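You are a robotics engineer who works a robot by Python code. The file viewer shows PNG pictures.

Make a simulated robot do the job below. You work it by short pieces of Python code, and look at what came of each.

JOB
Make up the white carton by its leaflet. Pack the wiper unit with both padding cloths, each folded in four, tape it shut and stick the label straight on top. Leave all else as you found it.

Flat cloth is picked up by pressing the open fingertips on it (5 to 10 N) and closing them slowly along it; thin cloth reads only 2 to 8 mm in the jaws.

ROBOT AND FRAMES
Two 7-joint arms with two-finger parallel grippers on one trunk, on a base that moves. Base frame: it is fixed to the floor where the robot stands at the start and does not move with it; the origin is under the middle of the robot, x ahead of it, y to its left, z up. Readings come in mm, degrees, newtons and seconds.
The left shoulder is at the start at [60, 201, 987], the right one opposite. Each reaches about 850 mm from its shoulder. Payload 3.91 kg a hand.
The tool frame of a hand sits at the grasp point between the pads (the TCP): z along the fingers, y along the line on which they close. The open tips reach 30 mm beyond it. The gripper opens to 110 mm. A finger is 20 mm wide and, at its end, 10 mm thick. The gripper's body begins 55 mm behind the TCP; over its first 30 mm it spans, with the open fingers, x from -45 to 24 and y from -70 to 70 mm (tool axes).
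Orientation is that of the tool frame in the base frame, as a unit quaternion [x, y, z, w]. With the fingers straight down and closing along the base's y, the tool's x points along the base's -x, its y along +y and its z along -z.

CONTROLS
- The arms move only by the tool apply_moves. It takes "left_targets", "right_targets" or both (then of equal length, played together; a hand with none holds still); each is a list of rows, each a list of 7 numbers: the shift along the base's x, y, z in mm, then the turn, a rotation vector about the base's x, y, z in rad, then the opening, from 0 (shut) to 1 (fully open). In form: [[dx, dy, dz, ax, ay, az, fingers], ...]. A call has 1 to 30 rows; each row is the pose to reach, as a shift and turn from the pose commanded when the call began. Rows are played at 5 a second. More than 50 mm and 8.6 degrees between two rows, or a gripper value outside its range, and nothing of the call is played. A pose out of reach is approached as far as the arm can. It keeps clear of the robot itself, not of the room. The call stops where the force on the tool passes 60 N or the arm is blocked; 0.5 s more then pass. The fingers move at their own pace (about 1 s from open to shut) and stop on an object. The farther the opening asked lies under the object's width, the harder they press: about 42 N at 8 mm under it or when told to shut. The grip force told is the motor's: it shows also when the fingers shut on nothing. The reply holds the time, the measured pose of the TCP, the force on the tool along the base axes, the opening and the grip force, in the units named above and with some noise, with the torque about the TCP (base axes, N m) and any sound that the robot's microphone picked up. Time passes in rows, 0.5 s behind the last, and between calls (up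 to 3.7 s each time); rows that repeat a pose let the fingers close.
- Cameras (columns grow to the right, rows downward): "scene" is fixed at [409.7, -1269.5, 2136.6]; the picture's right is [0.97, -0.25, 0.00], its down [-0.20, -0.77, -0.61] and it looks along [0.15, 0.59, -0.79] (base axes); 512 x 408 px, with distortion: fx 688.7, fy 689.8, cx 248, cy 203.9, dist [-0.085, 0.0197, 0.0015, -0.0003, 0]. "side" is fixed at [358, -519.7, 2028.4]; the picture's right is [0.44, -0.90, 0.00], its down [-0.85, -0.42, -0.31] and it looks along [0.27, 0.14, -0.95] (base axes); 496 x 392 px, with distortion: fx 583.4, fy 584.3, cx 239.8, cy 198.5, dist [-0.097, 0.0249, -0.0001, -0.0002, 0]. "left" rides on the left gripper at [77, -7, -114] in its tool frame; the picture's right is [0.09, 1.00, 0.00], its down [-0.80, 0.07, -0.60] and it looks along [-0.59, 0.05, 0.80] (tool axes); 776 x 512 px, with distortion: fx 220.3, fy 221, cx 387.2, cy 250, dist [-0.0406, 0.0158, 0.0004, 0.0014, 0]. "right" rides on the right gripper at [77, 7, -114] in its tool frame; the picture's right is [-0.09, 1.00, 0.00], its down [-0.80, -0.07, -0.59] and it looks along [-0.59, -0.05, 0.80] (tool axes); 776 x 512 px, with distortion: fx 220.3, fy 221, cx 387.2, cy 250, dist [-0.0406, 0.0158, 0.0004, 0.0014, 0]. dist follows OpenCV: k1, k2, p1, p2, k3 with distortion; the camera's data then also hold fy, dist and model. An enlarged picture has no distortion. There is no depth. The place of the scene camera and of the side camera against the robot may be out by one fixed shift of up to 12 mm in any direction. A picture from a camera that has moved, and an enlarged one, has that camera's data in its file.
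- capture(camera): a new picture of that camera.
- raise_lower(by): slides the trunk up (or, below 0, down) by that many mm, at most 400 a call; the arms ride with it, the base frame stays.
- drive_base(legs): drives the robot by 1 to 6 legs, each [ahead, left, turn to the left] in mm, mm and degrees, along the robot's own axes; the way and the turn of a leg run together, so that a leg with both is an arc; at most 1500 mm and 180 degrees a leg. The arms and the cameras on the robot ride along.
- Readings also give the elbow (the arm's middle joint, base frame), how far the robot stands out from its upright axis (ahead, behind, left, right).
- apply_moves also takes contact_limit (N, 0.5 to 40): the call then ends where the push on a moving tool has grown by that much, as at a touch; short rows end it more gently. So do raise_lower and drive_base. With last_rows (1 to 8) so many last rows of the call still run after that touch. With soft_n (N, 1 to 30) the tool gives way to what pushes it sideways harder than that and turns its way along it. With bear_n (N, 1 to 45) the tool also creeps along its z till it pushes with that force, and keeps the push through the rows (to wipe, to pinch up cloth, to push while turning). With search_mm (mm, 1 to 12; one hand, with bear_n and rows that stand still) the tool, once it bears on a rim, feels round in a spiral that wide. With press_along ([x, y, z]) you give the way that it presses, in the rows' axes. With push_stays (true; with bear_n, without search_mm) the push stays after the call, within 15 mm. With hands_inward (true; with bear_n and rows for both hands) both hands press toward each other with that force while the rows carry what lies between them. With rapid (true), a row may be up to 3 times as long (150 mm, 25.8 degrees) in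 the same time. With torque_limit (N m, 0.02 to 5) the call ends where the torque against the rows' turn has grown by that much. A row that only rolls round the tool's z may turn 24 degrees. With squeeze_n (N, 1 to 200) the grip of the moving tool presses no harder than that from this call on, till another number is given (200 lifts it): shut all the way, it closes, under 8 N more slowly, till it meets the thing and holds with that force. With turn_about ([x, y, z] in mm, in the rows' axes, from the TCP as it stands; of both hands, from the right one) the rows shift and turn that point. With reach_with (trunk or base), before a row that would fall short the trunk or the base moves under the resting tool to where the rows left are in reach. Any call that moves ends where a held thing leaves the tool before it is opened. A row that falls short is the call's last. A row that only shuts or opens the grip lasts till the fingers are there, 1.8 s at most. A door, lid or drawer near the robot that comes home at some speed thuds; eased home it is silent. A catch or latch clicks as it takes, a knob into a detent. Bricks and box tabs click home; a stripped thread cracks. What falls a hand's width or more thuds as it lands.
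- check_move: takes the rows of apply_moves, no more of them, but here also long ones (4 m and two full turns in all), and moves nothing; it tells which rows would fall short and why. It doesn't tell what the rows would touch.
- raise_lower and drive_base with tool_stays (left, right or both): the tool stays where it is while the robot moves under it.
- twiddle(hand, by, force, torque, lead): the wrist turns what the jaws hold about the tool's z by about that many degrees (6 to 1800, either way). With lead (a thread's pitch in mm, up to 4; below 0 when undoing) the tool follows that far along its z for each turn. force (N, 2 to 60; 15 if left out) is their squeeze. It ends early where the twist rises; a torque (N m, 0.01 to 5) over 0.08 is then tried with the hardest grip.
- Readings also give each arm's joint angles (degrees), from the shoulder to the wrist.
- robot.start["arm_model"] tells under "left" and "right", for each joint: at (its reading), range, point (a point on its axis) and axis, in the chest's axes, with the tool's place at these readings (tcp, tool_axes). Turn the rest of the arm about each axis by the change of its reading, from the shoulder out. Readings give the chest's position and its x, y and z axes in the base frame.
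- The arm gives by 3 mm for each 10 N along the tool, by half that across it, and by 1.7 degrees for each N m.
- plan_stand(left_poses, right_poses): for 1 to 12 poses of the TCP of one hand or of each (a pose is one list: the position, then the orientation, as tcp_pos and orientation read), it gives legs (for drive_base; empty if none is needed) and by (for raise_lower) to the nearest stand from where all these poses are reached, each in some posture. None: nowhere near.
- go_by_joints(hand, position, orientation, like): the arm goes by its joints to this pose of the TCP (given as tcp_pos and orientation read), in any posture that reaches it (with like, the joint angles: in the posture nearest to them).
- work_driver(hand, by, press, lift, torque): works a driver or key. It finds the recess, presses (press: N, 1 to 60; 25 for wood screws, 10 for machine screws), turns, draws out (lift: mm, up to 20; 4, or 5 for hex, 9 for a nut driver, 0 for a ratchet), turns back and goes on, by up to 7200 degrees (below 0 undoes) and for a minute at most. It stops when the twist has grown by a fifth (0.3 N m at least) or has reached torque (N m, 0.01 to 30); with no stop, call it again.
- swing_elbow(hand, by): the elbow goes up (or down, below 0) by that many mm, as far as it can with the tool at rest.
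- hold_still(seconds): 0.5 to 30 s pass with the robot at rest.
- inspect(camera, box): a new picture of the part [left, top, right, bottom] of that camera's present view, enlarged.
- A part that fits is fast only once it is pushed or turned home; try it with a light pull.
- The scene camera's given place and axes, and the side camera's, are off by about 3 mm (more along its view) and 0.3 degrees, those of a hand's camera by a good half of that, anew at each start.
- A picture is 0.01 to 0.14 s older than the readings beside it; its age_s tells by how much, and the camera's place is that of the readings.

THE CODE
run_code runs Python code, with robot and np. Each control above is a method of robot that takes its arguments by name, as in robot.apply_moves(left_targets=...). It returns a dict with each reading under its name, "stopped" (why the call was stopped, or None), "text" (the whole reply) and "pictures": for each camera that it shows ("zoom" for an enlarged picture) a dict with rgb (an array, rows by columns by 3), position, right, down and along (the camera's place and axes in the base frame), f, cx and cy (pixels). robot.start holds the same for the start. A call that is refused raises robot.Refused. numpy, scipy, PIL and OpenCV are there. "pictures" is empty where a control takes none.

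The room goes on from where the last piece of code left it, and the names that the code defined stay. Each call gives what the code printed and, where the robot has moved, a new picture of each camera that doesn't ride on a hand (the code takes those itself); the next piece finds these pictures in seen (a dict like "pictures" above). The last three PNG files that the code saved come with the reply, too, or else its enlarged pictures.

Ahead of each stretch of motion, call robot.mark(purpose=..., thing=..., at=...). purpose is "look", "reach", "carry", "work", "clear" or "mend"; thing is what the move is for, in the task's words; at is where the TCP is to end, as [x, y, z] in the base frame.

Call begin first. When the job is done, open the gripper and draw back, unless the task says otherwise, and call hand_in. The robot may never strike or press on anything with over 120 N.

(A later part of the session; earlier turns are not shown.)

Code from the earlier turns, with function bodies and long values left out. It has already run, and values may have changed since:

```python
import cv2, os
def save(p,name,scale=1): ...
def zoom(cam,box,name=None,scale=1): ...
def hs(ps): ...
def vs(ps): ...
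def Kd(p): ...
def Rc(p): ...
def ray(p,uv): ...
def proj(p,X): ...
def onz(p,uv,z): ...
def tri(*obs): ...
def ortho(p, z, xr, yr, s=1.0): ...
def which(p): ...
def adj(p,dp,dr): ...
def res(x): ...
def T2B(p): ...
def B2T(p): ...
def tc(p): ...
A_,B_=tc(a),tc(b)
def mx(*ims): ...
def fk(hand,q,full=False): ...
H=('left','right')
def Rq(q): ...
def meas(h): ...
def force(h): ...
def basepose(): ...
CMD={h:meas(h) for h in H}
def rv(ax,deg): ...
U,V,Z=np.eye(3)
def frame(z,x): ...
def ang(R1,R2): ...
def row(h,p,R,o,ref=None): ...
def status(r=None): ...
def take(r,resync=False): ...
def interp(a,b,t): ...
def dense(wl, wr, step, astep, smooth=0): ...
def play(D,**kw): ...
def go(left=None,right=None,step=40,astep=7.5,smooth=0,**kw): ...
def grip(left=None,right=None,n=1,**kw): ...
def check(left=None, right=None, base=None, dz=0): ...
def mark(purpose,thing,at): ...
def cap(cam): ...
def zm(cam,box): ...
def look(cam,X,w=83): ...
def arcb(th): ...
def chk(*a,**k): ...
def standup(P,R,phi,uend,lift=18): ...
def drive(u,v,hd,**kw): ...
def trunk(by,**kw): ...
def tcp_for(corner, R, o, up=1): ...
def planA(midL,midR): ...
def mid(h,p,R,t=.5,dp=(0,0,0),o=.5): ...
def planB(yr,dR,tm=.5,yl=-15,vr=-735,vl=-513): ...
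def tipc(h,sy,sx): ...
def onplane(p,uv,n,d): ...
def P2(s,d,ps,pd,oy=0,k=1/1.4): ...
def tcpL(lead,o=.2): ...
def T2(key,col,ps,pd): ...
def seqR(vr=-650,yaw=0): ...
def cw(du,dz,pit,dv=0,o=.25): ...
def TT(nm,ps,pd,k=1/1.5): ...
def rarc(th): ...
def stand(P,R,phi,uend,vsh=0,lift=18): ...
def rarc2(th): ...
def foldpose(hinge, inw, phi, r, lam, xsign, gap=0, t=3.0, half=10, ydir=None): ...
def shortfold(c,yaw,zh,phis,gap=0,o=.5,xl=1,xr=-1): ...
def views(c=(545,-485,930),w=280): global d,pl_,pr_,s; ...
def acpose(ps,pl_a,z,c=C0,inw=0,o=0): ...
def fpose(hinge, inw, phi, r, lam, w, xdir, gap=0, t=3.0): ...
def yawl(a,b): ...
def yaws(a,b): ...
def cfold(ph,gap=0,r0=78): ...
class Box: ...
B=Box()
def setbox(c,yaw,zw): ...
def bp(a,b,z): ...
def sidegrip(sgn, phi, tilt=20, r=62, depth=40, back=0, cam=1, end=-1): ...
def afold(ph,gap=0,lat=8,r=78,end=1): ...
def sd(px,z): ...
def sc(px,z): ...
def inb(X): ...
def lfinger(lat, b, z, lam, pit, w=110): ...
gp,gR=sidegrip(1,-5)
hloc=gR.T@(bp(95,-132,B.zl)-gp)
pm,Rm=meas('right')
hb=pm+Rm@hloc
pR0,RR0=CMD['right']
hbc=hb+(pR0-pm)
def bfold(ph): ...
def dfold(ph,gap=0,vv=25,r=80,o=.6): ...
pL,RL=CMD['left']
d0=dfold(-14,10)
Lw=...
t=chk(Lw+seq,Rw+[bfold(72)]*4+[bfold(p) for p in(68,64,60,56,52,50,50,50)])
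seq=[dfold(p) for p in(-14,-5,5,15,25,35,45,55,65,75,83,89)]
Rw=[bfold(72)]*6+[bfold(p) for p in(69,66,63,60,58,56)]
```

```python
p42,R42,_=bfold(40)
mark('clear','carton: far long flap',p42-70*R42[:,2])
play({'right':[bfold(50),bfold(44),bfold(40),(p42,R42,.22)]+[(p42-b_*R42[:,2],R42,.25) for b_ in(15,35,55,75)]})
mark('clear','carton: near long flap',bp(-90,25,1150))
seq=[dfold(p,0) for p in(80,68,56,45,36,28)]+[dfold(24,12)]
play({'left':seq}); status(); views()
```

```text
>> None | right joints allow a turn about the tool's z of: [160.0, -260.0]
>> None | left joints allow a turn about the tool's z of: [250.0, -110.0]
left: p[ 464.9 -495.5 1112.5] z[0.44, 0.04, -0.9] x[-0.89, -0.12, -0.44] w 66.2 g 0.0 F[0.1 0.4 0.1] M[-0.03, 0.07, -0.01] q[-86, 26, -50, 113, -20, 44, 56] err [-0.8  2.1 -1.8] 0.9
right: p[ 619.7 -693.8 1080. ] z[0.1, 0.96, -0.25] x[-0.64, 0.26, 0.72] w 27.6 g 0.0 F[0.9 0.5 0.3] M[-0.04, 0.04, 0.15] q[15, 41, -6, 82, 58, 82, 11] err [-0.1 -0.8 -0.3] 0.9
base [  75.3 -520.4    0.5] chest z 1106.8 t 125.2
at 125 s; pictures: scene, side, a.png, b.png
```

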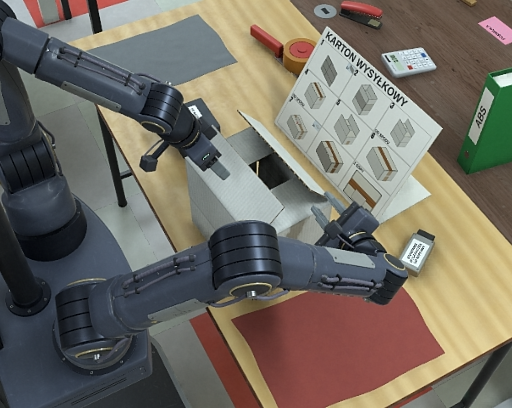

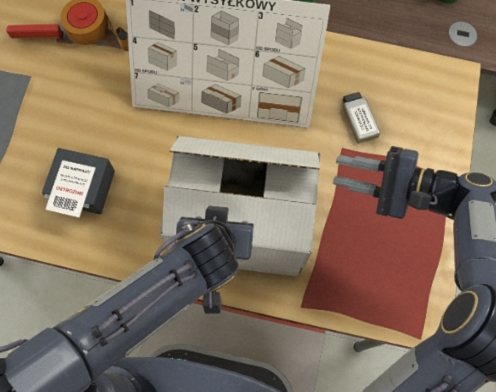

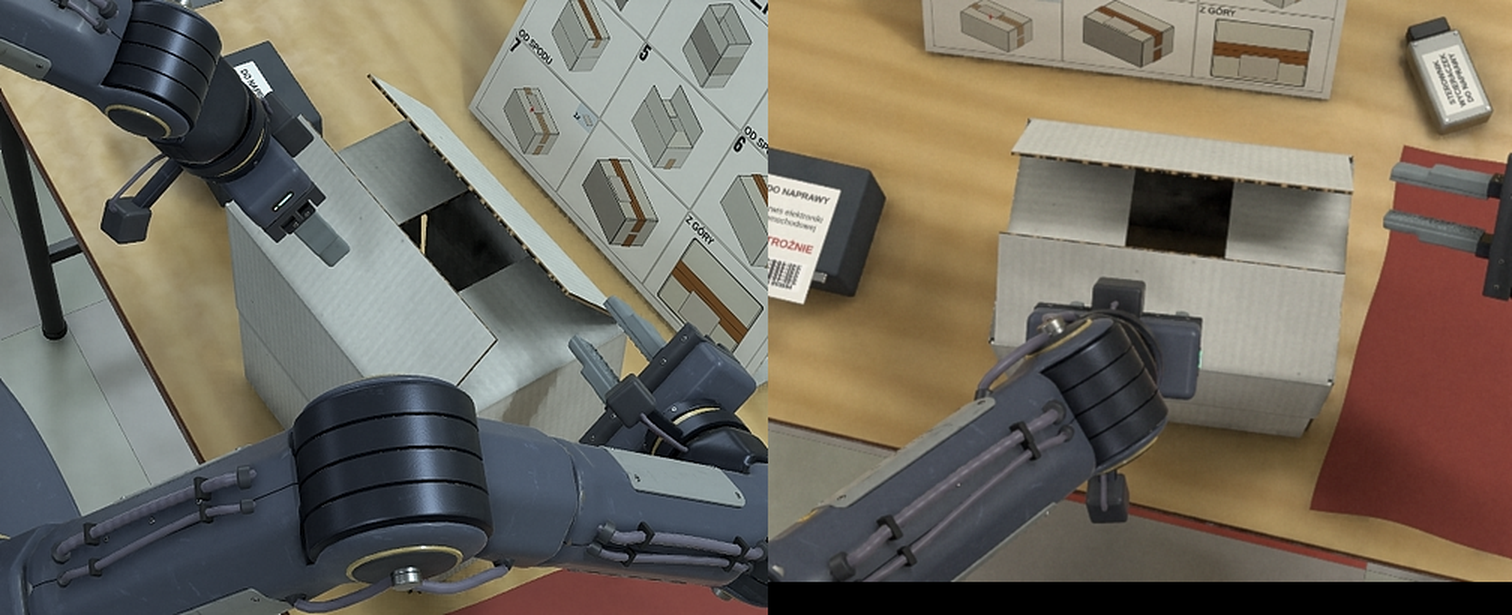

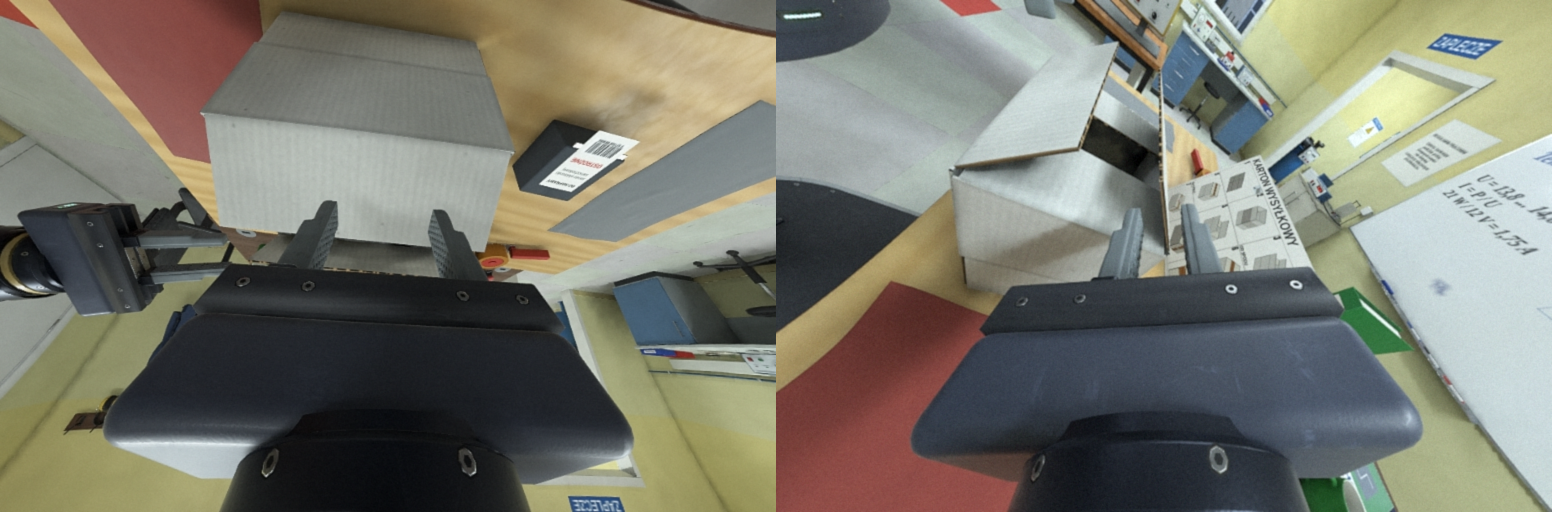

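```python
def rhold(head,pit):
    dr=np.cos(np.radians(head))*B.ev+np.sin(np.radians(head))*B.eu
    return frame(np.cos(np.radians(pit))*dr-np.sin(np.radians(pit))*Z,-dr*np.sin(np.radians(pit))-Z*np.cos(np.radians(pit)))
Rp=rhold(20,72); pR,RR=CMD['right']
wR=[(pR+[-40,-35,45],interp((pR,RR,0),(pR,Rp,0),.3)[1],.5),(np.array([430,-750,1185.]),Rp,.9)]
print(chk(None,wR))
GA=np.array([-0.2203,0.9754,0]); GN=np.array([0.9754,0.2203,0]); GR=np.array([945.5,-133,0])
def ggrasp(a=243,beta=55,z=811,back=0,n=22.2):
    b=np.radians(beta); zz=-GA*np.sin(b)-Z*np.cos(b); xx=-GA*np.cos(b)+Z*np.sin(b)
    return GR+a*GA+n*GN+z*Z-back*zz,frame(zz,xx)
gp,gR=ggrasp(); print(gp,gR)
pL,RL=CMD['left']
for base in((230,-20,0),(240,0,-15),(250,-40,-25),(220,-60,-30)):
  for dz in(0,-100):
    b0=basepose(); Q=rv(Z,base[2]-b0[2]); p1=Q@(pL-[b0[0],b0[1],0])+[base[0],base[1],dz]; R1=Q@RL
    pre=ggrasp(back=110)
    w=[((p1+pre[0])/2+[0,0,40],interp((p1,R1,0),(*pre,0),.5)[1],.6),(*pre,.6),(gp,gR,.6),(gp+[-30,0,120],gR,0)]
    print(base,dz,chk(w,None,base=base,dz=dz)[:230])
```

```text
every row is in reach
[913.6 108.9 811. ] [[ 0.1 -1.   0.2]
 [-0.6 -0.2 -0.8]
 [ 0.8 -0.  -0.6]]
(230, -20, 0) 0 every row is in reach
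(230, -20, 0) -100 every row is in reach
(240, 0, -15) 0 every row is in reach
(240, 0, -15) -100 every row is in reach
(250, -40, -25) 0 every row is in reach
(250, -40, -25) -100 every row is in reach
(220, -60, -30) 0 every row is in reach
(220, -60, -30) -100 every row is in reach
at 125 s; pictures: scene, side
```

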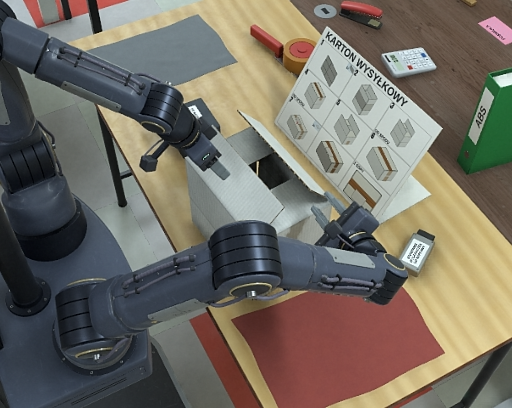

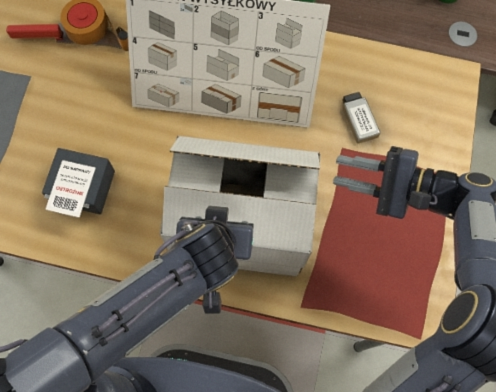

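```python
S=cap('scene'); Dd=cap('side')
for z in(900,950): print('torso',onz(S,(125,280),z),onz(S,(150,345),z),onz(Dd,(160,359),z))
GW=Z
GF0=np.stack([GA,GN,GW],1); GO0=GR+806.5*Z     # gun frame as it lies: origin at the roller's middle
def setgrasp(p,R,GO=GO0,GF=GF0):
    global GT,GQ
    GT=GF.T@(p-GO); GQ=GF.T@R
setgrasp(gp,gR)
def gunpose(b,z,alpha,lat=0,o=0):
    al=np.radians(alpha); F=np.stack([np.cos(al)*B.ev+np.sin(al)*Z,-np.sin(al)*B.ev+np.cos(al)*Z,-B.eu],1)
    return bp(lat,b,z)+F@GT,F@GQ,o
def rholdpose(b,lat=0,z=1009,head=50,pit=32,o=.45):
    R=rhold(head,pit); return bp(lat,b,z+10*np.cos(np.radians(pit)))-30*R[:,2],R,o
for base in((75,-520,0),(120,-560,0),(120,-500,5),(60,-600,0)):
  for dz in(0,39):
    Lw=[gunpose(-200,1050,90),gunpose(-150,955,100),gunpose(-150,1015,100),gunpose(-80,1021,90),gunpose(-80,1021,90),gunpose(50,1021,70),gunpose(140,1021,45),gunpose(150,955,40),gunpose(150,955,65)]
    Rw=[rholdpose(0)]*4+[rholdpose(0,-65)]*5
    print(base,dz,' ;; '.join(l[:130] for l in chk(Lw,Rw,base=base,dz=dz).split('\n')))
```

```text
torso [ 235.1 -547.3  900. ] [ 223.8 -708.2  900. ] [ 244.7 -427.5  900. ]
torso [ 230.2 -578.9  950. ] [ 219.3 -733.3  950. ] [ 244.1 -434.5  950. ]
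(75, -520, 0) 0 every row is in reach
(75, -520, 0) 39 every row is in reach
(120, -560, 0) 0 every row is in reach
(120, -560, 0) 39 left hand would fall short: row 1 (row 1: the arm would meet the other arm; short by 42.0 mm and 1.0 degrees; another posture of t
(120, -500, 5) 0 every row is in reach
(120, -500, 5) 39 left hand would fall short: row 1 (row 1: the arm would meet the other arm; short by 56.0 mm and 1.0 degrees; another posture of t
(60, -600, 0) 0 every row is in reach
(60, -600, 0) 39 every row is in reach
at 125 s; pictures: scene, side
```

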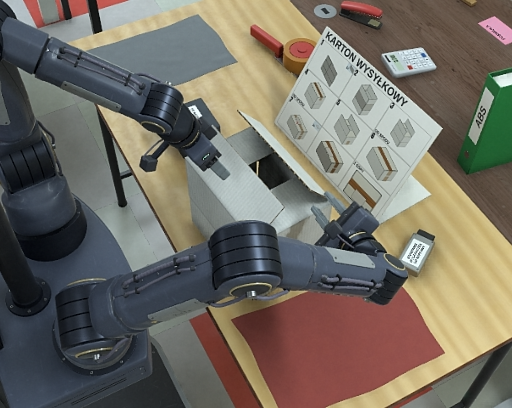

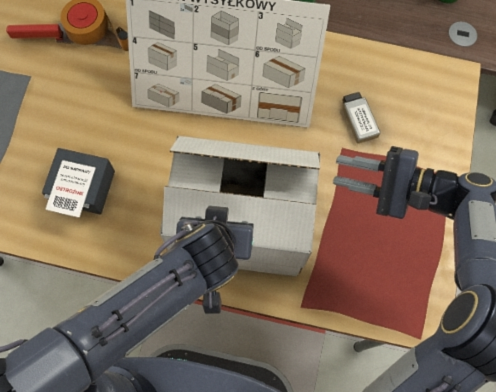

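```python
mark('clear','carton',wR[-1][0])
go(None,wR,step=45,astep=8,smooth=2)
mark('reach','tape dispenser',gp)
drive(215,-35,-8); status()
pL,RL=CMD['left']; pre=ggrasp(back=120)
w=[((pL+pre[0])/2+[0,0,40],interp((pL,RL,0),(*pre,0),.6)[1],.6),(*pre,.6)]
t=chk(w+[(gp,gR,.6)],None); print(t)
if t.startswith('every'):
    go(w,None,step=45,smooth=3); status()
    pl_=cap('left'); save(pl_,'b.png',1.5); zg=look('left',(950,-110,815),130); save(zg,'a.png',1.5)
```

```text
>> None | right joints allow a turn about the tool's z of: [250.0, -90.0]
left: p[ 602.2  -64.6 1112.8] z[0.44, -0.02, -0.9] x[-0.9, 0.01, -0.44] w 66.2 g 0.0 F[-0.2 -0.1  0.1] M[0.03, 0.03, 0.02] q[-85, 26, -50, 113, -19, 44, 55] err [0. 0. 0.] 0.0
right: p[ 531.4 -312.  1184.2] z[0.12, 0.28, -0.95] x[-0.33, -0.89, -0.31] w 98.7 g 0.1 F[0.5 0.6 0. ] M[-0.07, 0.05, 0.02] q[4, -6, 5, 104, -2, 77, -77] err [0. 0. 0.] 0.0
base [209.6 -33.6  -7.6] chest z 1106.8 t 132.3
every row is in reach
>> None | left joints allow a turn about the tool's z of: [240.0, -110.0]
left: p[892.2 206.3 879.3] z[0.18, -0.8, -0.57] x[0.13, -0.56, 0.82] w 66.2 g 0.1 F[ 0.4  0.4 -0.2] M[-0.03, 0.07, -0.11] q[22, 71, -24, 44, 61, 79, 57] err [ 0.3  1.5 -0.5] 0.1
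right: p[ 531.4 -310.3 1184.5] z[0.12, 0.28, -0.95] x[-0.33, -0.89, -0.3] w 98.7 g 0.0 F[0.4 0.4 0.5] M[-0.06, 0.05, 0.02] q[4, -6, 5, 105, -2, 77, -77] err [0.1 1.6 0.3] 0.2
base [209.4 -33.7  -7.6] chest z 1106.8 t 136.3
at 136 s; pictures: scene, side, b.png, a.png
```

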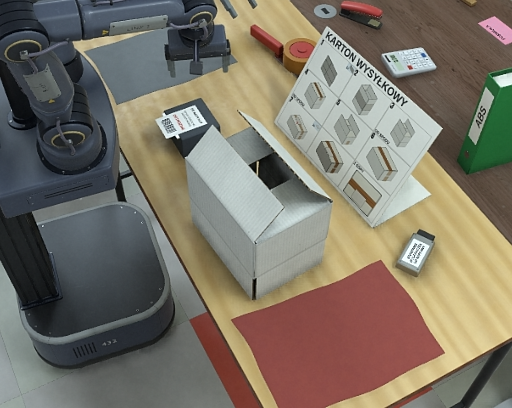

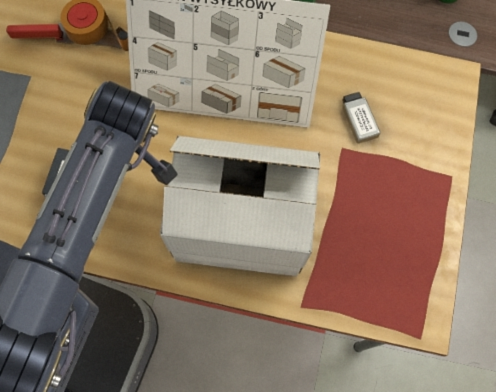

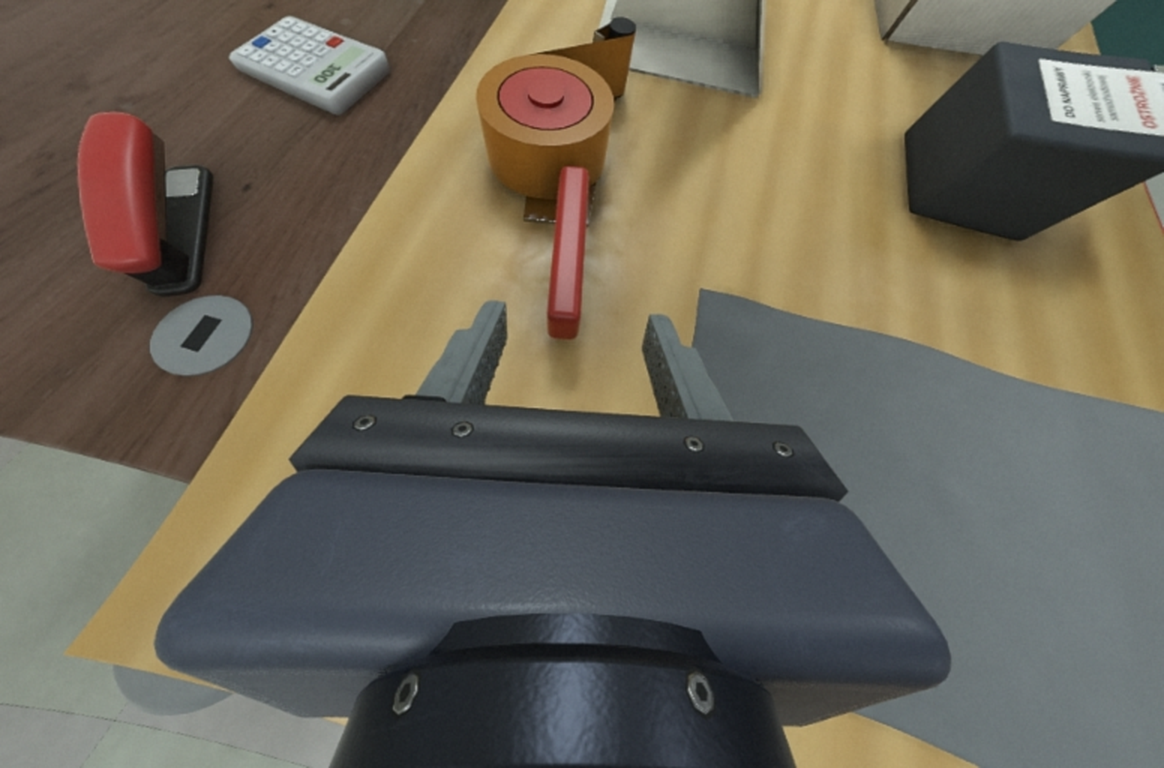

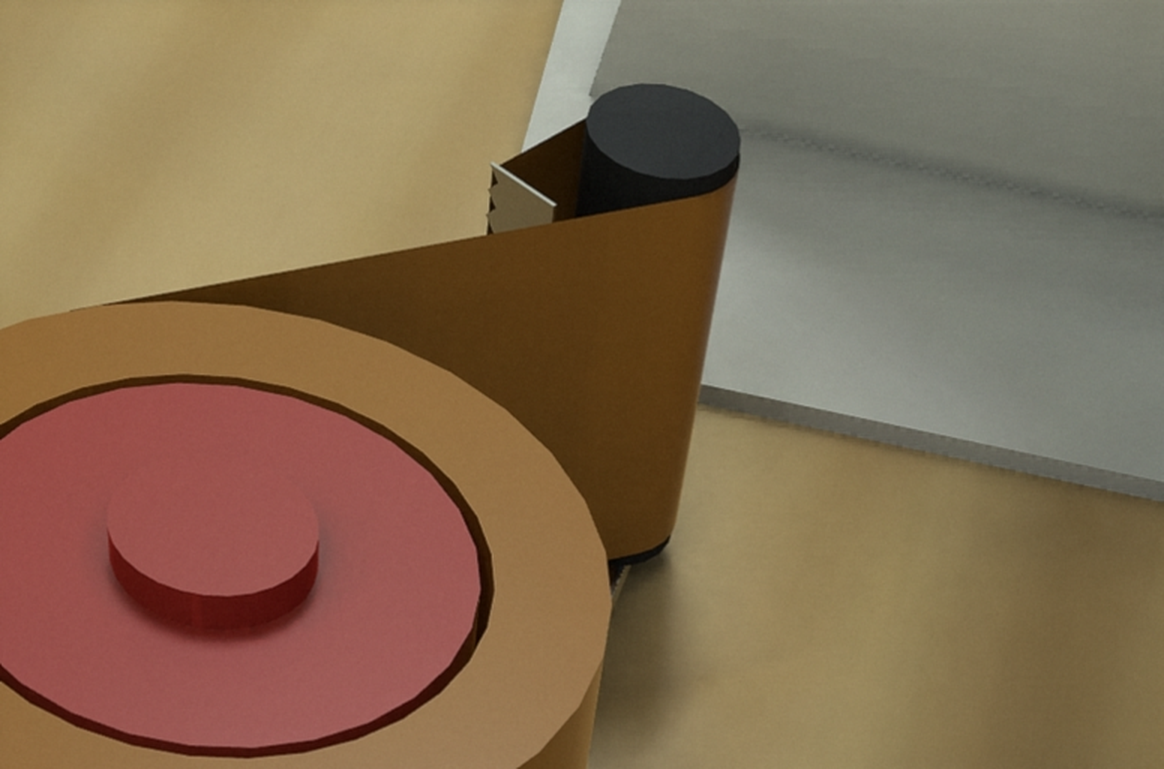

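```python
zs1=zm('side',[95,15,145,65]); k=1/1.5
rl,r=tri((zg,(663*k,131*k)),(zs1,(408*k,238*k))); print('roller top',rl,r)
bt,r=tri((zg,(491*k,162*k)),(zs1,(364*k,136*k))); print('blade tip',bt,r)
bb,r=tri((zg,(556*k,205*k)),(zs1,(322*k,175*k))); print('blade base',bb,r)
for X in(bt,bb): print((X-rl)@GA,(X-rl)@GN)
print('roller dia',np.linalg.norm(onz(zg,(587*k,125*k),rl[2])-onz(zg,(740*k,137*k),rl[2])))
zh=look('left',(918,95,815),170); save(zh,'a.png',1.5)
zs2=zm('side',[0,10,80,60]); zs3=zm('scene',[243,18,303,66]); save(hs([zs2,zs3]),'b.png',1.5)
for a_ in(160,287):
    for n_ in(10.7,33.7): print(a_,n_,proj(zh,GR+a_*GA+n_*GN+824*Z)*1.5)
```

```text
roller top [ 945.  -134.8  834.4] [1.6, 1.6]
blade tip [ 967.9 -118.1  833.2] [1.8, 1.8]
blade base [ 956.3 -112.3  833.3] [1.5, 1.5]
11.28156769794888 25.955275216870586
19.4875419239929 15.958865142980127
roller dia 24.050700776734462
160 10.7 [[683.9  30.1]]
160 33.7 [[548.   15.2]]
287 10.7 [[656.4 697. ]]
287 33.7 [[493.9 683.1]]
at 136 s; pictures: a.png, b.png
```

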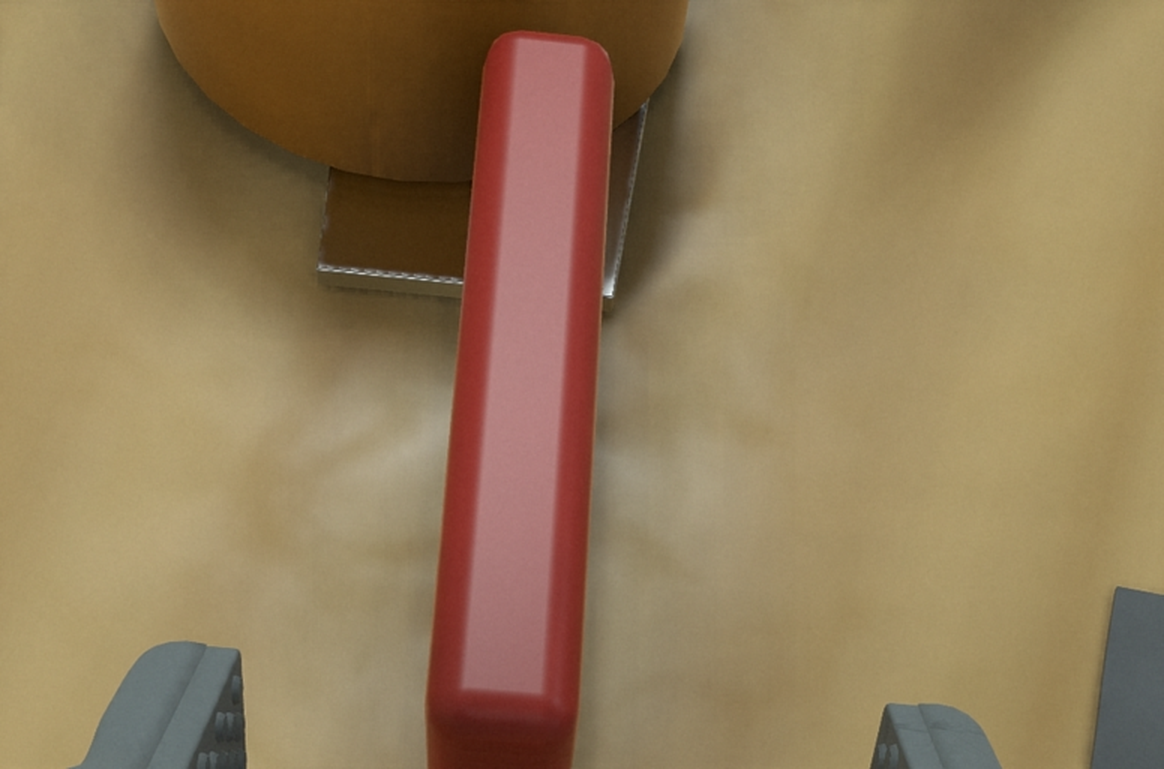

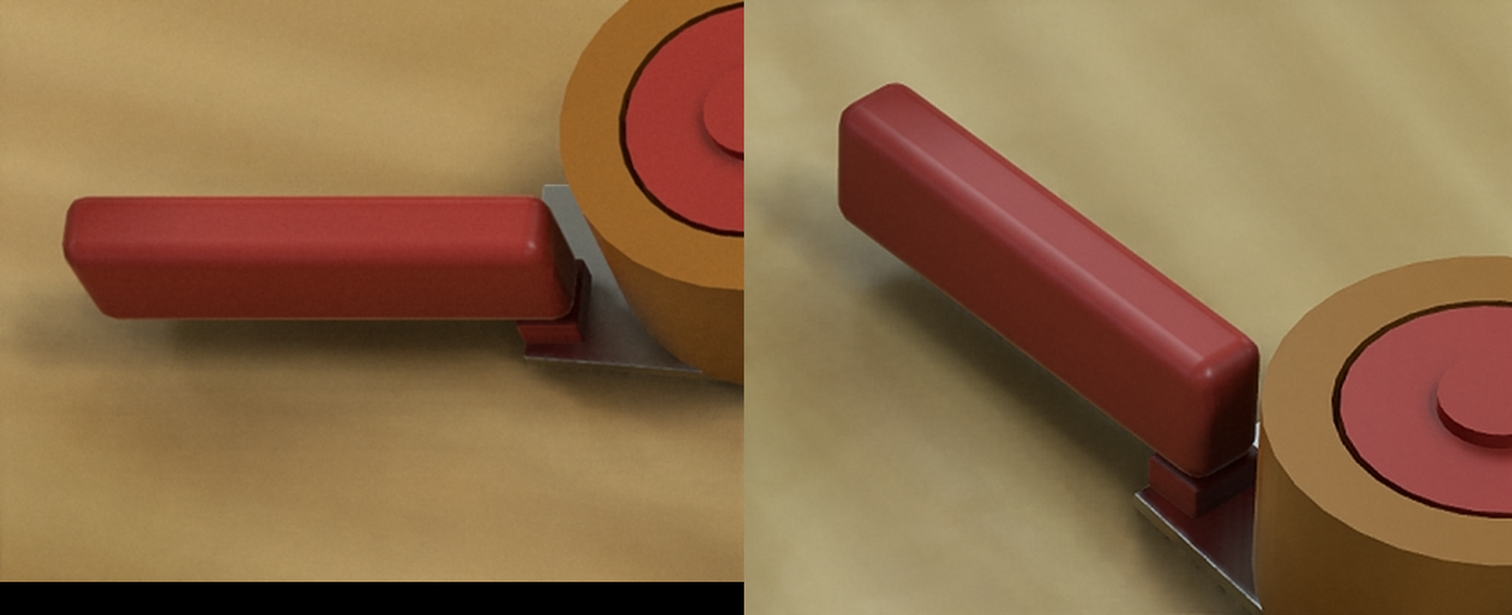

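```python
HCORR={'left':(2.4,0.5),'right':(1.7,-0.9)}
def hc(p,cam):
    q=dict(p); q['position']=p['position']+HCORR[cam][0]*p['right']+HCORR[cam][1]*p['down']; return q
_cap,_zm=cap,zm
def cap(cam):
    p=_cap(cam); return hc(p,cam) if cam in H else p
def zm(cam,box):
    p=_zm(cam,box); return hc(p,cam) if cam in H else p
zg2,zh2=hc(zg,'left'),hc(zh,'left')
rl,r=tri((zg2,(663*k,131*k)),(zs1,(408*k,238*k))); print('roller top',rl,r)
hf,r=tri((zh2,(549*k,42*k)),(zs2,(525*k,222*k)),(zs3,((1215-744)*k,345*k))); print('handle front top',hf,r)
hr,r=tri((zh2,(504*k,691*k)),(zs2,(82*k,222*k)),(zs3,((880-744)*k,97*k))); print('handle rear top',hr,r)
for z in(824,827):
    a1=onz(zh2,(549*k,42*k),z);a2=onz(zh2,(504*k,691*k),z); print(z,a1,a2,np.degrees(np.arctan2(a1[0]-a2[0],a2[1]-a1[1])),'width',np.linalg.norm(onz(zh2,(428*k,690*k),z-4)-onz(zh2,(580*k,690*k),z-4)))
print('plate corners',onz(zh2,(319*k,267*k),781),onz(zh2,(615*k,294*k),781),onz(zs2,(526*k,356*k),781),onz(zs2,(543*k,185*k),781))
print('handle near-bottom edge',tri((zs2,(115*k,316*k)),(zs3,((848-744)*k,219*k))))
print('roll top centre',tri((zg2,(213*k,528*k)),(A_,(436*k,108*k))),'roller bottom',onplane(zg2,(640*k,560*k),GA,(rl+12*GA)@GA))
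```

```text
roller top [ 943.5 -135.1  834.9] [0.6, 0.6]
handle front top [937.9  36.9 824.6] [0.8, 0.7, 0.8]
handle rear top [911.4 154.4 823.4] [0.4, 0.3, 0.4]
824 [938.9  36.  824. ] [911.  154.9 824. ] 13.18744967847777 width 21.78353611029127
827 [938.   39.5 827. ] [910.6 156.5 827. ] 13.187449678477792 width 21.43707396308429
plate corners [976.3  55.5 781. ] [921.2  42.4 781. ] [921.9  44.7 781. ] [975.8  57.7 781. ]
handle near-bottom edge (array([903.5, 155.1, 790.2]), [0.0, 0.0])
roll top centre (array([978.6, -18.8, 836.7]), [0.6, 0.6]) roller bottom [ 935.4 -124.7  784.4]
at 136 s; pictures: none, as the robot has not moved
```

```python
GA=np.array([-0.225,0.9744,0]); GN=np.array([0.9744,0.225,0]); GR=np.array([943.8,-134.3,0])
GF0=np.stack([GA,GN,Z],1); GO0=GR+807.3*Z
gp,gR=ggrasp(a=241,n=33.2); print(gp)
pre=ggrasp(a=241,n=33.2,back=60)
mark('reach','tape dispenser',gp)
go([(*pre,.55),(gp,gR,.55)],None,step=25)
grip(left=0,n=2,squeeze_n=200); status()
setgrasp(*meas('left')); GHOME=(gp.copy(),gR.copy())
z0=look('left',(950,-110,815),130); FZ0=force('left').copy()
mark('carry','tape dispenser',gp+[-15,30,50])
go([(gp+[0,1,10],gR,0),(gp+[-12,25,50],gR,0)],None,step=12); status()
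z1=look('left',np.array([950,-110,815])+[-12,25,50],130); save(hs([z0,z1]),'a.png')
```

```text
[921.9 108.  811. ]
>> None | left joints allow a turn about the tool's z of: [240.0, -110.0]
>> None | left joints allow a turn about the tool's z of: [240.0, -110.0]
left: p[921.7 109.3 810.2] z[0.18, -0.8, -0.57] x[0.13, -0.56, 0.82] w 21.9 g 42.2 F[0.8 0.6 0.1] M[-0.01, 0.04, -0.08] q[16, 84, -23, 34, 65, 71, 61] err [-0.2  1.3 -0.8] 0.2
right: p[ 531.8 -310.5 1184.4] z[0.12, 0.28, -0.95] x[-0.33, -0.89, -0.3] w 98.7 g 0.1 F[0.5 0.2 0.3] M[-0.03, 0.05, 0.02] q[4, -6, 5, 104, -2, 77, -77] err [0.4 1.4 0.2] 0.2
base [209.4 -33.7  -7.6] chest z 1106.2 t 139.1
>> None | left joints allow a turn about the tool's z of: [240.0, -110.0]
left: p[910.3 133.7 860.7] z[0.19, -0.8, -0.58] x[0.13, -0.56, 0.82] w 21.9 g 42.1 F[ 0.5  0.3 -4.2] M[0.46, 0.27, -0.1] q[15, 75, -23, 44, 64, 72, 59] err [ 0.4  0.7 -0.3] 0.2
right: p[ 531.8 -310.3 1184.4] z[0.12, 0.28, -0.95] x[-0.33, -0.89, -0.3] w 98.7 g 0.1 F[0.4 0.3 0.3] M[-0.05, 0.03, 0.02] q[4, -6, 5, 104, -2, 77, -77] err [0.5 1.6 0.2] 0.2
base [209.4 -33.7  -7.6] chest z 1106.2 t 141.3
at 141 s; pictures: scene, side, a.png
```

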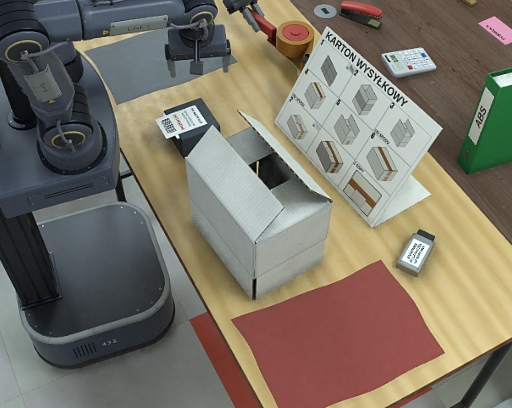

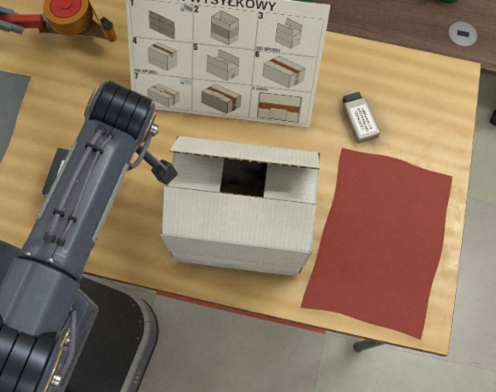

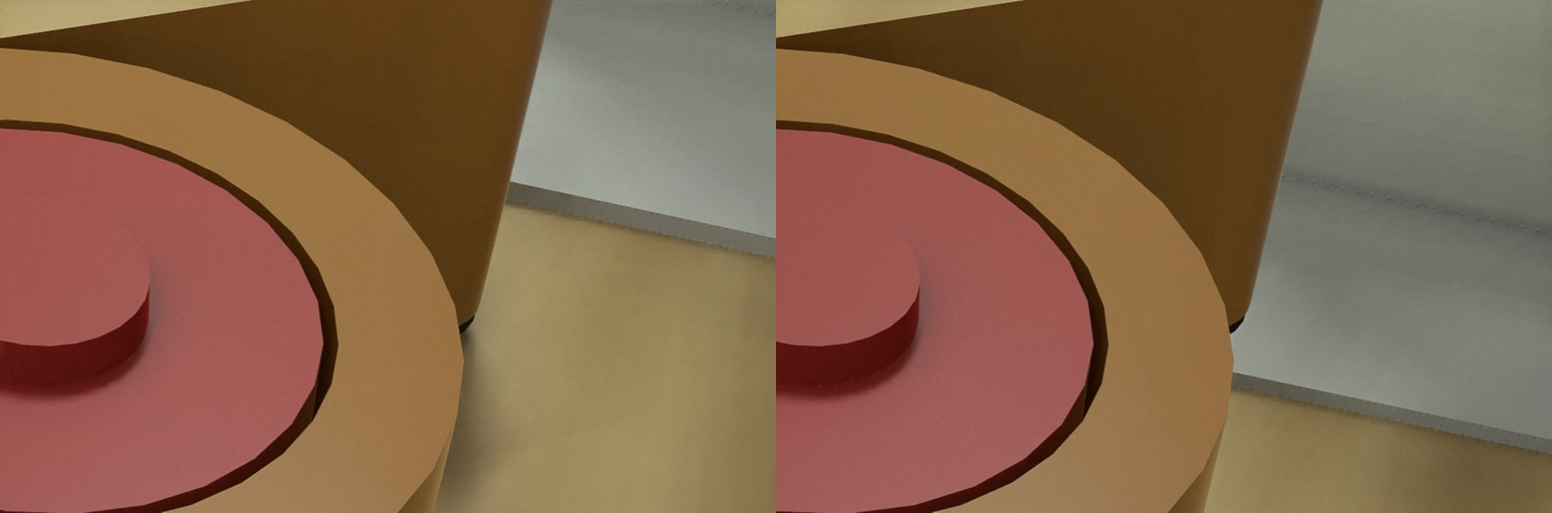

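```python
GREF=cap('left')
def rebase(pose,bfrom,bto):
    Q=rv(Z,bto[2]-bfrom[2]); return (Q@(pose[0]-np.array([bfrom[0],bfrom[1],0]))+np.array([bto[0],bto[1],0]),Q@pose[1],*pose[2:])
BT=(85,-530,0)
fin=rebase(gunpose(290,1040,80),BT,basepose()); pL,RL=CMD['left']
def roller(pose): return pose[0]-pose[1]@GQ.T@GT
w=[(pL+[-45,45,85],interp((pL,RL,0),fin,.12)[1],0),(pL*.45+fin[0]*.55+[0,10,20],interp((pL,RL,0),fin,.55)[1],0),fin]
D=dense(w,None,42,7,smooth=3); print(np.array([roller(x) for x in D['left']])); t=chk(D['left'],None); print(t)
if t.startswith('every'):
    mark('carry','tape dispenser',gunpose(290,1040,80)[0])
    play(D); drive(*BT); status(); views()
```

```text
[[ 902.6  -92.5  877. ]
 [ 873.4  -76.4  894.3]
 [ 846.2  -63.1  906.4]
 [ 821.3  -52.3  912.5]
 [ 799.2  -42.   916.5]
 [ 779.3  -30.1  920. ]
 [ 761.4  -16.4  923.7]
 [ 745.6   -0.9  927.9]
 [ 731.9   16.3  932.7]
 [ 719.8   35.2  938.4]
 [ 709.2   55.9  945.1]
 [ 700.2   77.9  953.1]
 [ 693.1  100.7  962.6]
 [ 688.1  123.7  974. ]
 [ 685.1  146.8  987.3]
 [ 684.   169.6 1002.7]
 [ 684.5  191.9 1020.2]
 [ 686.4  213.3 1040. ]]
every row is in reach
>> None | left joints allow a turn about the tool's z of: [210.0, -160.0]
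left: p[ 524.6 -197.6 1283.2] z[0.59, -0.07, -0.81] x[-0.8, -0.21, -0.56] w 21.9 g 42.3 F[ 0.1  0.5 -3.6] M[0.16, 0.15, -0.02] q[-37, -12, -30, 94, -24, 62, 15] err [0. 0. 0.] 0.0
right: p[ 442.7 -750.  1184.6] z[0.08, 0.3, -0.95] x[-0.21, -0.93, -0.31] w 98.7 g 0.1 F[ 0.3  0.2 -0.1] M[-0.01, 0.01, 0.02] q[4, -6, 5, 104, -2, 76, -77] err [0. 0. 0.] 0.0
base [  89.2 -517.7   -0.2] chest z 1107.1 t 148.5
at 148 s; pictures: scene, side, a.png, b.png
```

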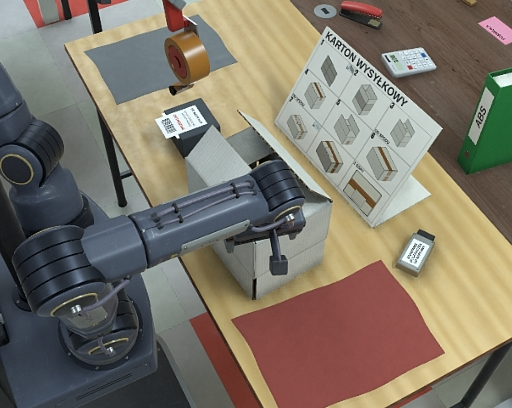

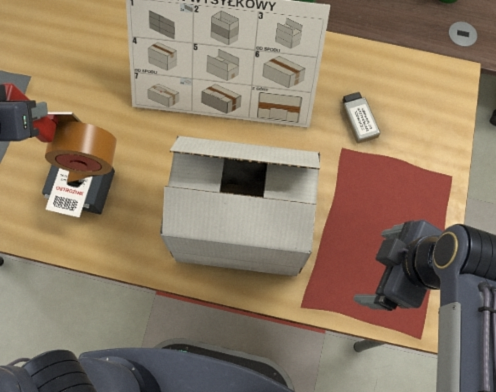

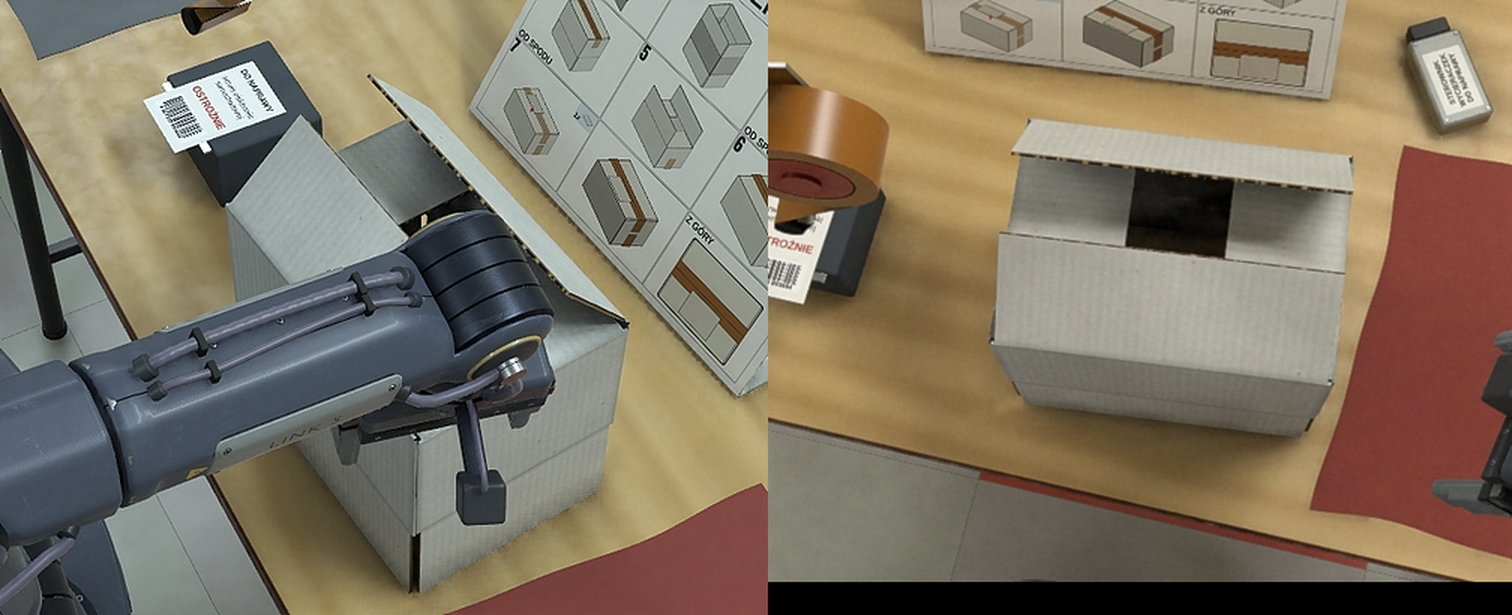

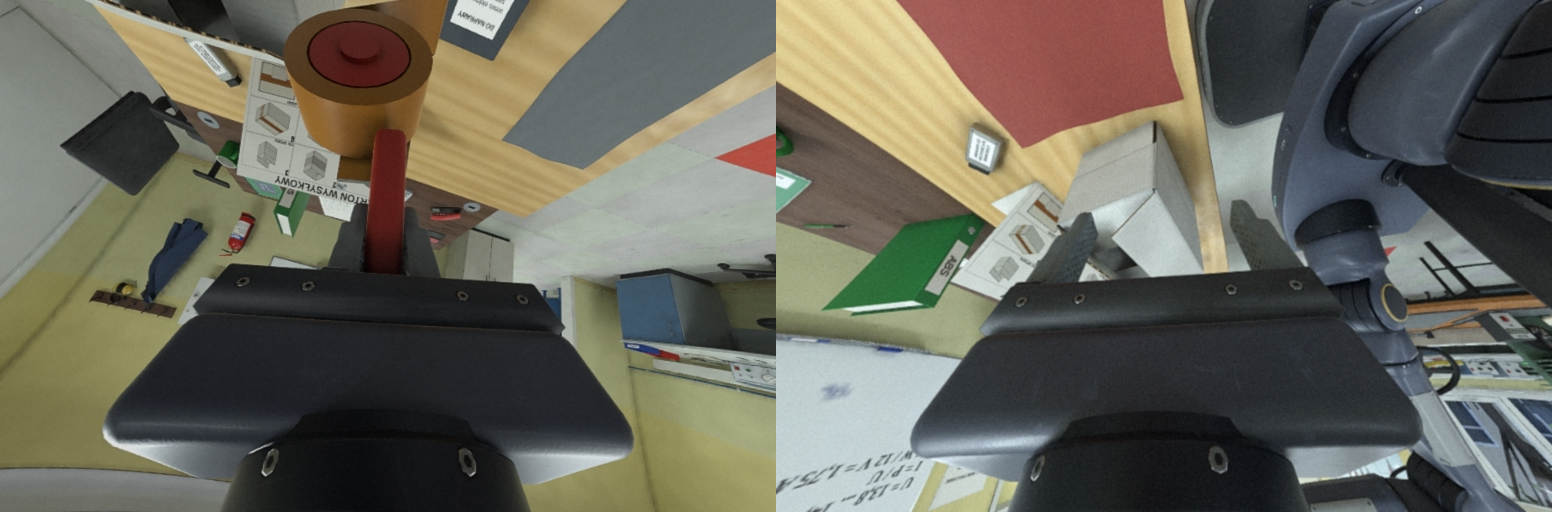

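```python
FRc=TT('far right',(627,324),(1352,159)); NRc=TT('near right',(416,437),(1330,383)); NLc=TT('near left',(227,206),(992,343)); FLc=sd((1028,120),1005)
bt_=TT('b tip L',(369,75),(1012,152)); dt_=TT('d tip L',(301,116),(1000,233))
cs=[sd((1352,159),1005),sd((1330,383),1005),sd((992,343),1005),FLc]; print(np.array(cs))
c_=np.mean(cs,0); yl=(yawl(cs[3],cs[0])+yawl(cs[2],cs[1]))/2; ys=(yaws(cs[1],cs[0])+yaws(cs[2],cs[3]))/2; print(c_,yl,ys)
setbox(c_,yl,1005.5); print('tips',inb(bt_),inb(dt_),inb(sd((1353,191),1077)),inb(sd((1344,273),1056)))
rc=roller(meas('left')); print('roller',rc)
za=look('scene',rc+[0,0,20],70); zb=look('side',rc+[0,0,20],70)
def dots(p,Xs,sc_=1.5):
    im=cv2.resize(p['rgb'],None,fx=sc_,fy=sc_,interpolation=cv2.INTER_CUBIC)
    for uv in proj(p,Xs)*sc_:
        if np.all(np.abs(uv)<5000): cv2.circle(im,(int(uv[0]),int(uv[1])),2,(0,255,0),-1)
    return im
def gunpts():
    p,R=meas('left'); F=R@GQ.T; o=roller((p,R))
    P=[o+F@[12*np.cos(t),12*np.sin(t),26] for t in np.linspace(0,2*np.pi,12,endpoint=False)]+[o+F@[11.3,26,25.5],o+F@[11.3,26,-25.5]]
    P+=[o+F@[105+54*np.cos(t),60.9+54*np.sin(t),24] for t in np.linspace(0,2*np.pi,24,endpoint=False)]
    return np.array(P)
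save(hs([dots(za,gunpts()),dots(zb,gunpts())]),'a.png')
```

```text
far right [ 673.4 -637.  1006.2] [0.7, 0.7]
near right [ 482.8 -654.7 1007.3] [0.5, 0.5]
near left [ 454.6 -387.8 1006.2] [0.1, 0.1]
b tip L [ 587.9 -377.3 1081.3] [0.3, 0.3]
d tip L [ 525.2 -383.4 1070.9] [0.1, 0.1]
[[ 673.1 -636.9 1005. ]
 [ 482.8 -654.8 1005. ]
 [ 454.7 -387.5 1005. ]
 [ 647.1 -366.1 1005. ]]
[ 564.5 -511.4 1005. ] 5.750416031493483 5.851385375773901
tips [  36.7  131.  1081.3] [ -26.3  131.2 1070.9] [  38.8 -132.  1077. ] [ -20.6 -132.8 1056. ]
roller [ 529.9 -209.8 1040.1]
at 148 s; pictures: a.png
```

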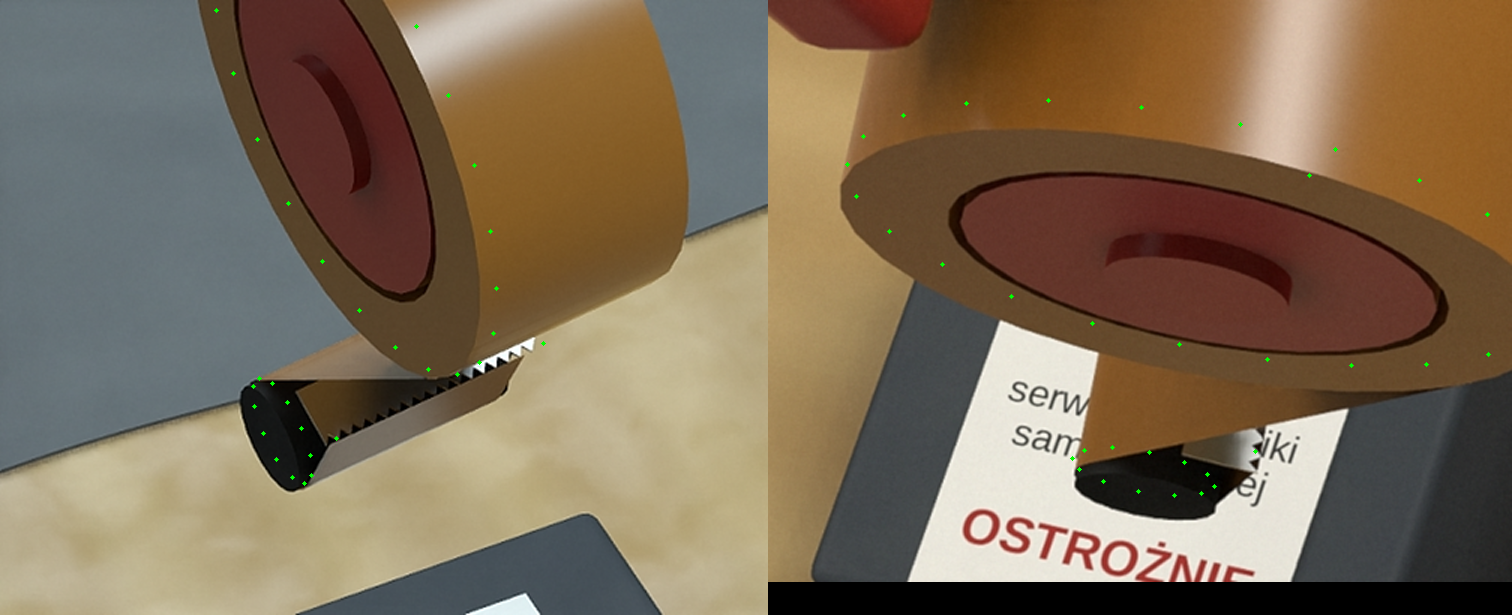

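```python
ZTOP=1008.8
def rpress(half,z,head,pit,b=65,lat=0):
    R=rhold(head,pit); w=2*half/np.cos(np.radians(head))
    return bp(lat,b,z+10*np.cos(np.radians(pit)))-30*R[:,2],R,float(np.clip(w/110,0,1))
pR,RR=CMD['right']
P0=rpress(49,1098,15,76,lat=5)
wa=[(P0[0]+[-45,-95,45],interp((pR,RR,0),P0,.6)[1],P0[2]),(P0[0]+[0,0,15],P0[1],P0[2]),P0,rpress(48,1072,15,76,lat=5)]
wb=[rpress(95-75*np.sin(np.radians(f))-(0 if f<70 else 2),1005.5+75*np.cos(np.radians(f))+3.3,np.interp(f,[42,90],[15,30]),np.interp(f,[42,90],[76,62]),lat=np.interp(f,[42,70],[4,0])) for f in(42,50,58,66,74,82,88)]
wc=[rpress(18,ZTOP,40,47),rpress(17,ZTOP,50,32)]
print([round(x[2]*110) for x in wa+wb+wc])
GL=2.5
Lpath=[gunpose(200,1062,85,lat=60),gunpose(0,1062,90,lat=68),gunpose(-160,1058,95,lat=50),gunpose(-185,1000,97,lat=12),gunpose(-178,953,97,lat=GL),gunpose(-150,953,97,lat=GL),gunpose(-150,1010,97,lat=GL),gunpose(-135,1021,92,lat=GL),gunpose(-65,1021,85,lat=GL)]
pL=(*CMD['left'],0)
print(chk([pL]*len(wa+wb+wc)+Lpath,wa+wb+wc+[wc[-1]]*len(Lpath)))
```

```text
[101, 101, 101, 99, 93, 79, 67, 57, 46, 42, 41, 47, 53]
left hand would fall short: row 16, 17 (row 16: joint 4 at its end (1 is at the shoulder); short by 23.0 mm and 1.0 degrees; another posture of the arm reaches the last pose; with reach_with the robot looks for a place from which the rows are in reach)
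at 148 s; pictures: scene, side
```

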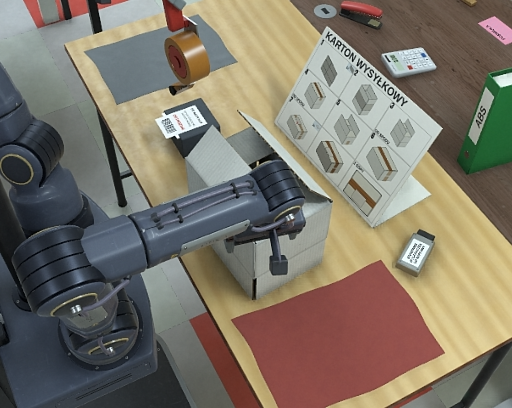

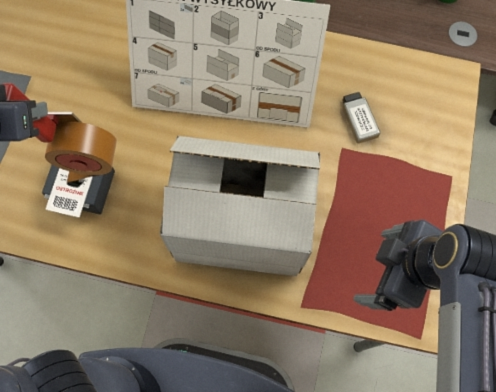

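```python
Lpath=[gunpose(200,1062,84,lat=55),gunpose(0,1062,84,lat=66),gunpose(-140,1052,82,lat=45),gunpose(-182,1005,88,lat=10),gunpose(-176,953,96,lat=GL),gunpose(-150,953,96,lat=GL),gunpose(-150,1010,96,lat=GL),gunpose(-135,1021,92,lat=GL),gunpose(-65,1021,85,lat=GL)]
t=chk([pL]*len(wa+wb+wc)+Lpath,wa+wb+wc+[wc[-1]]*len(Lpath)); print(t)
if t.startswith('every'):
    mark('reach','carton: long bottom flaps',wa[-1][0])
    go(None,wa,step=40,smooth=1)
    mark('work','carton: hold the long flaps shut',wb[-1][0])
    play({'right':wb},contact_limit=16); status(); views()
```

```text
every row is in reach
>> None | right joints allow a turn about the tool's z of: [260.0, -160.0]
>> None | right joints allow a turn about the tool's z of: [260.0, -180.0]
left: p[ 524.4 -197.4 1283.1] z[0.59, -0.07, -0.81] x[-0.8, -0.21, -0.56] w 21.9 g 42.3 F[-0.  -0.2 -4. ] M[0.22, 0.09, 0.01] q[-37, -12, -30, 94, -24, 62, 15] err [-0.1  0.2 -0.1] 0.0
right: p[ 552.4 -461.8 1045.7] z[0.19, 0.42, -0.89] x[-0.35, -0.81, -0.46] w 41.6 g 0.1 F[1.1 1.  8.1] M[-0.01, -0.03, 0.08] q[-18, 36, 15, 100, -16, 34, -27] err [ 0.  -2.5  3. ] 0.4
base [  89.2 -517.6   -0.2] chest z 1107.1 t 154.8
at 155 s; pictures: scene, side, a.png, b.png
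```

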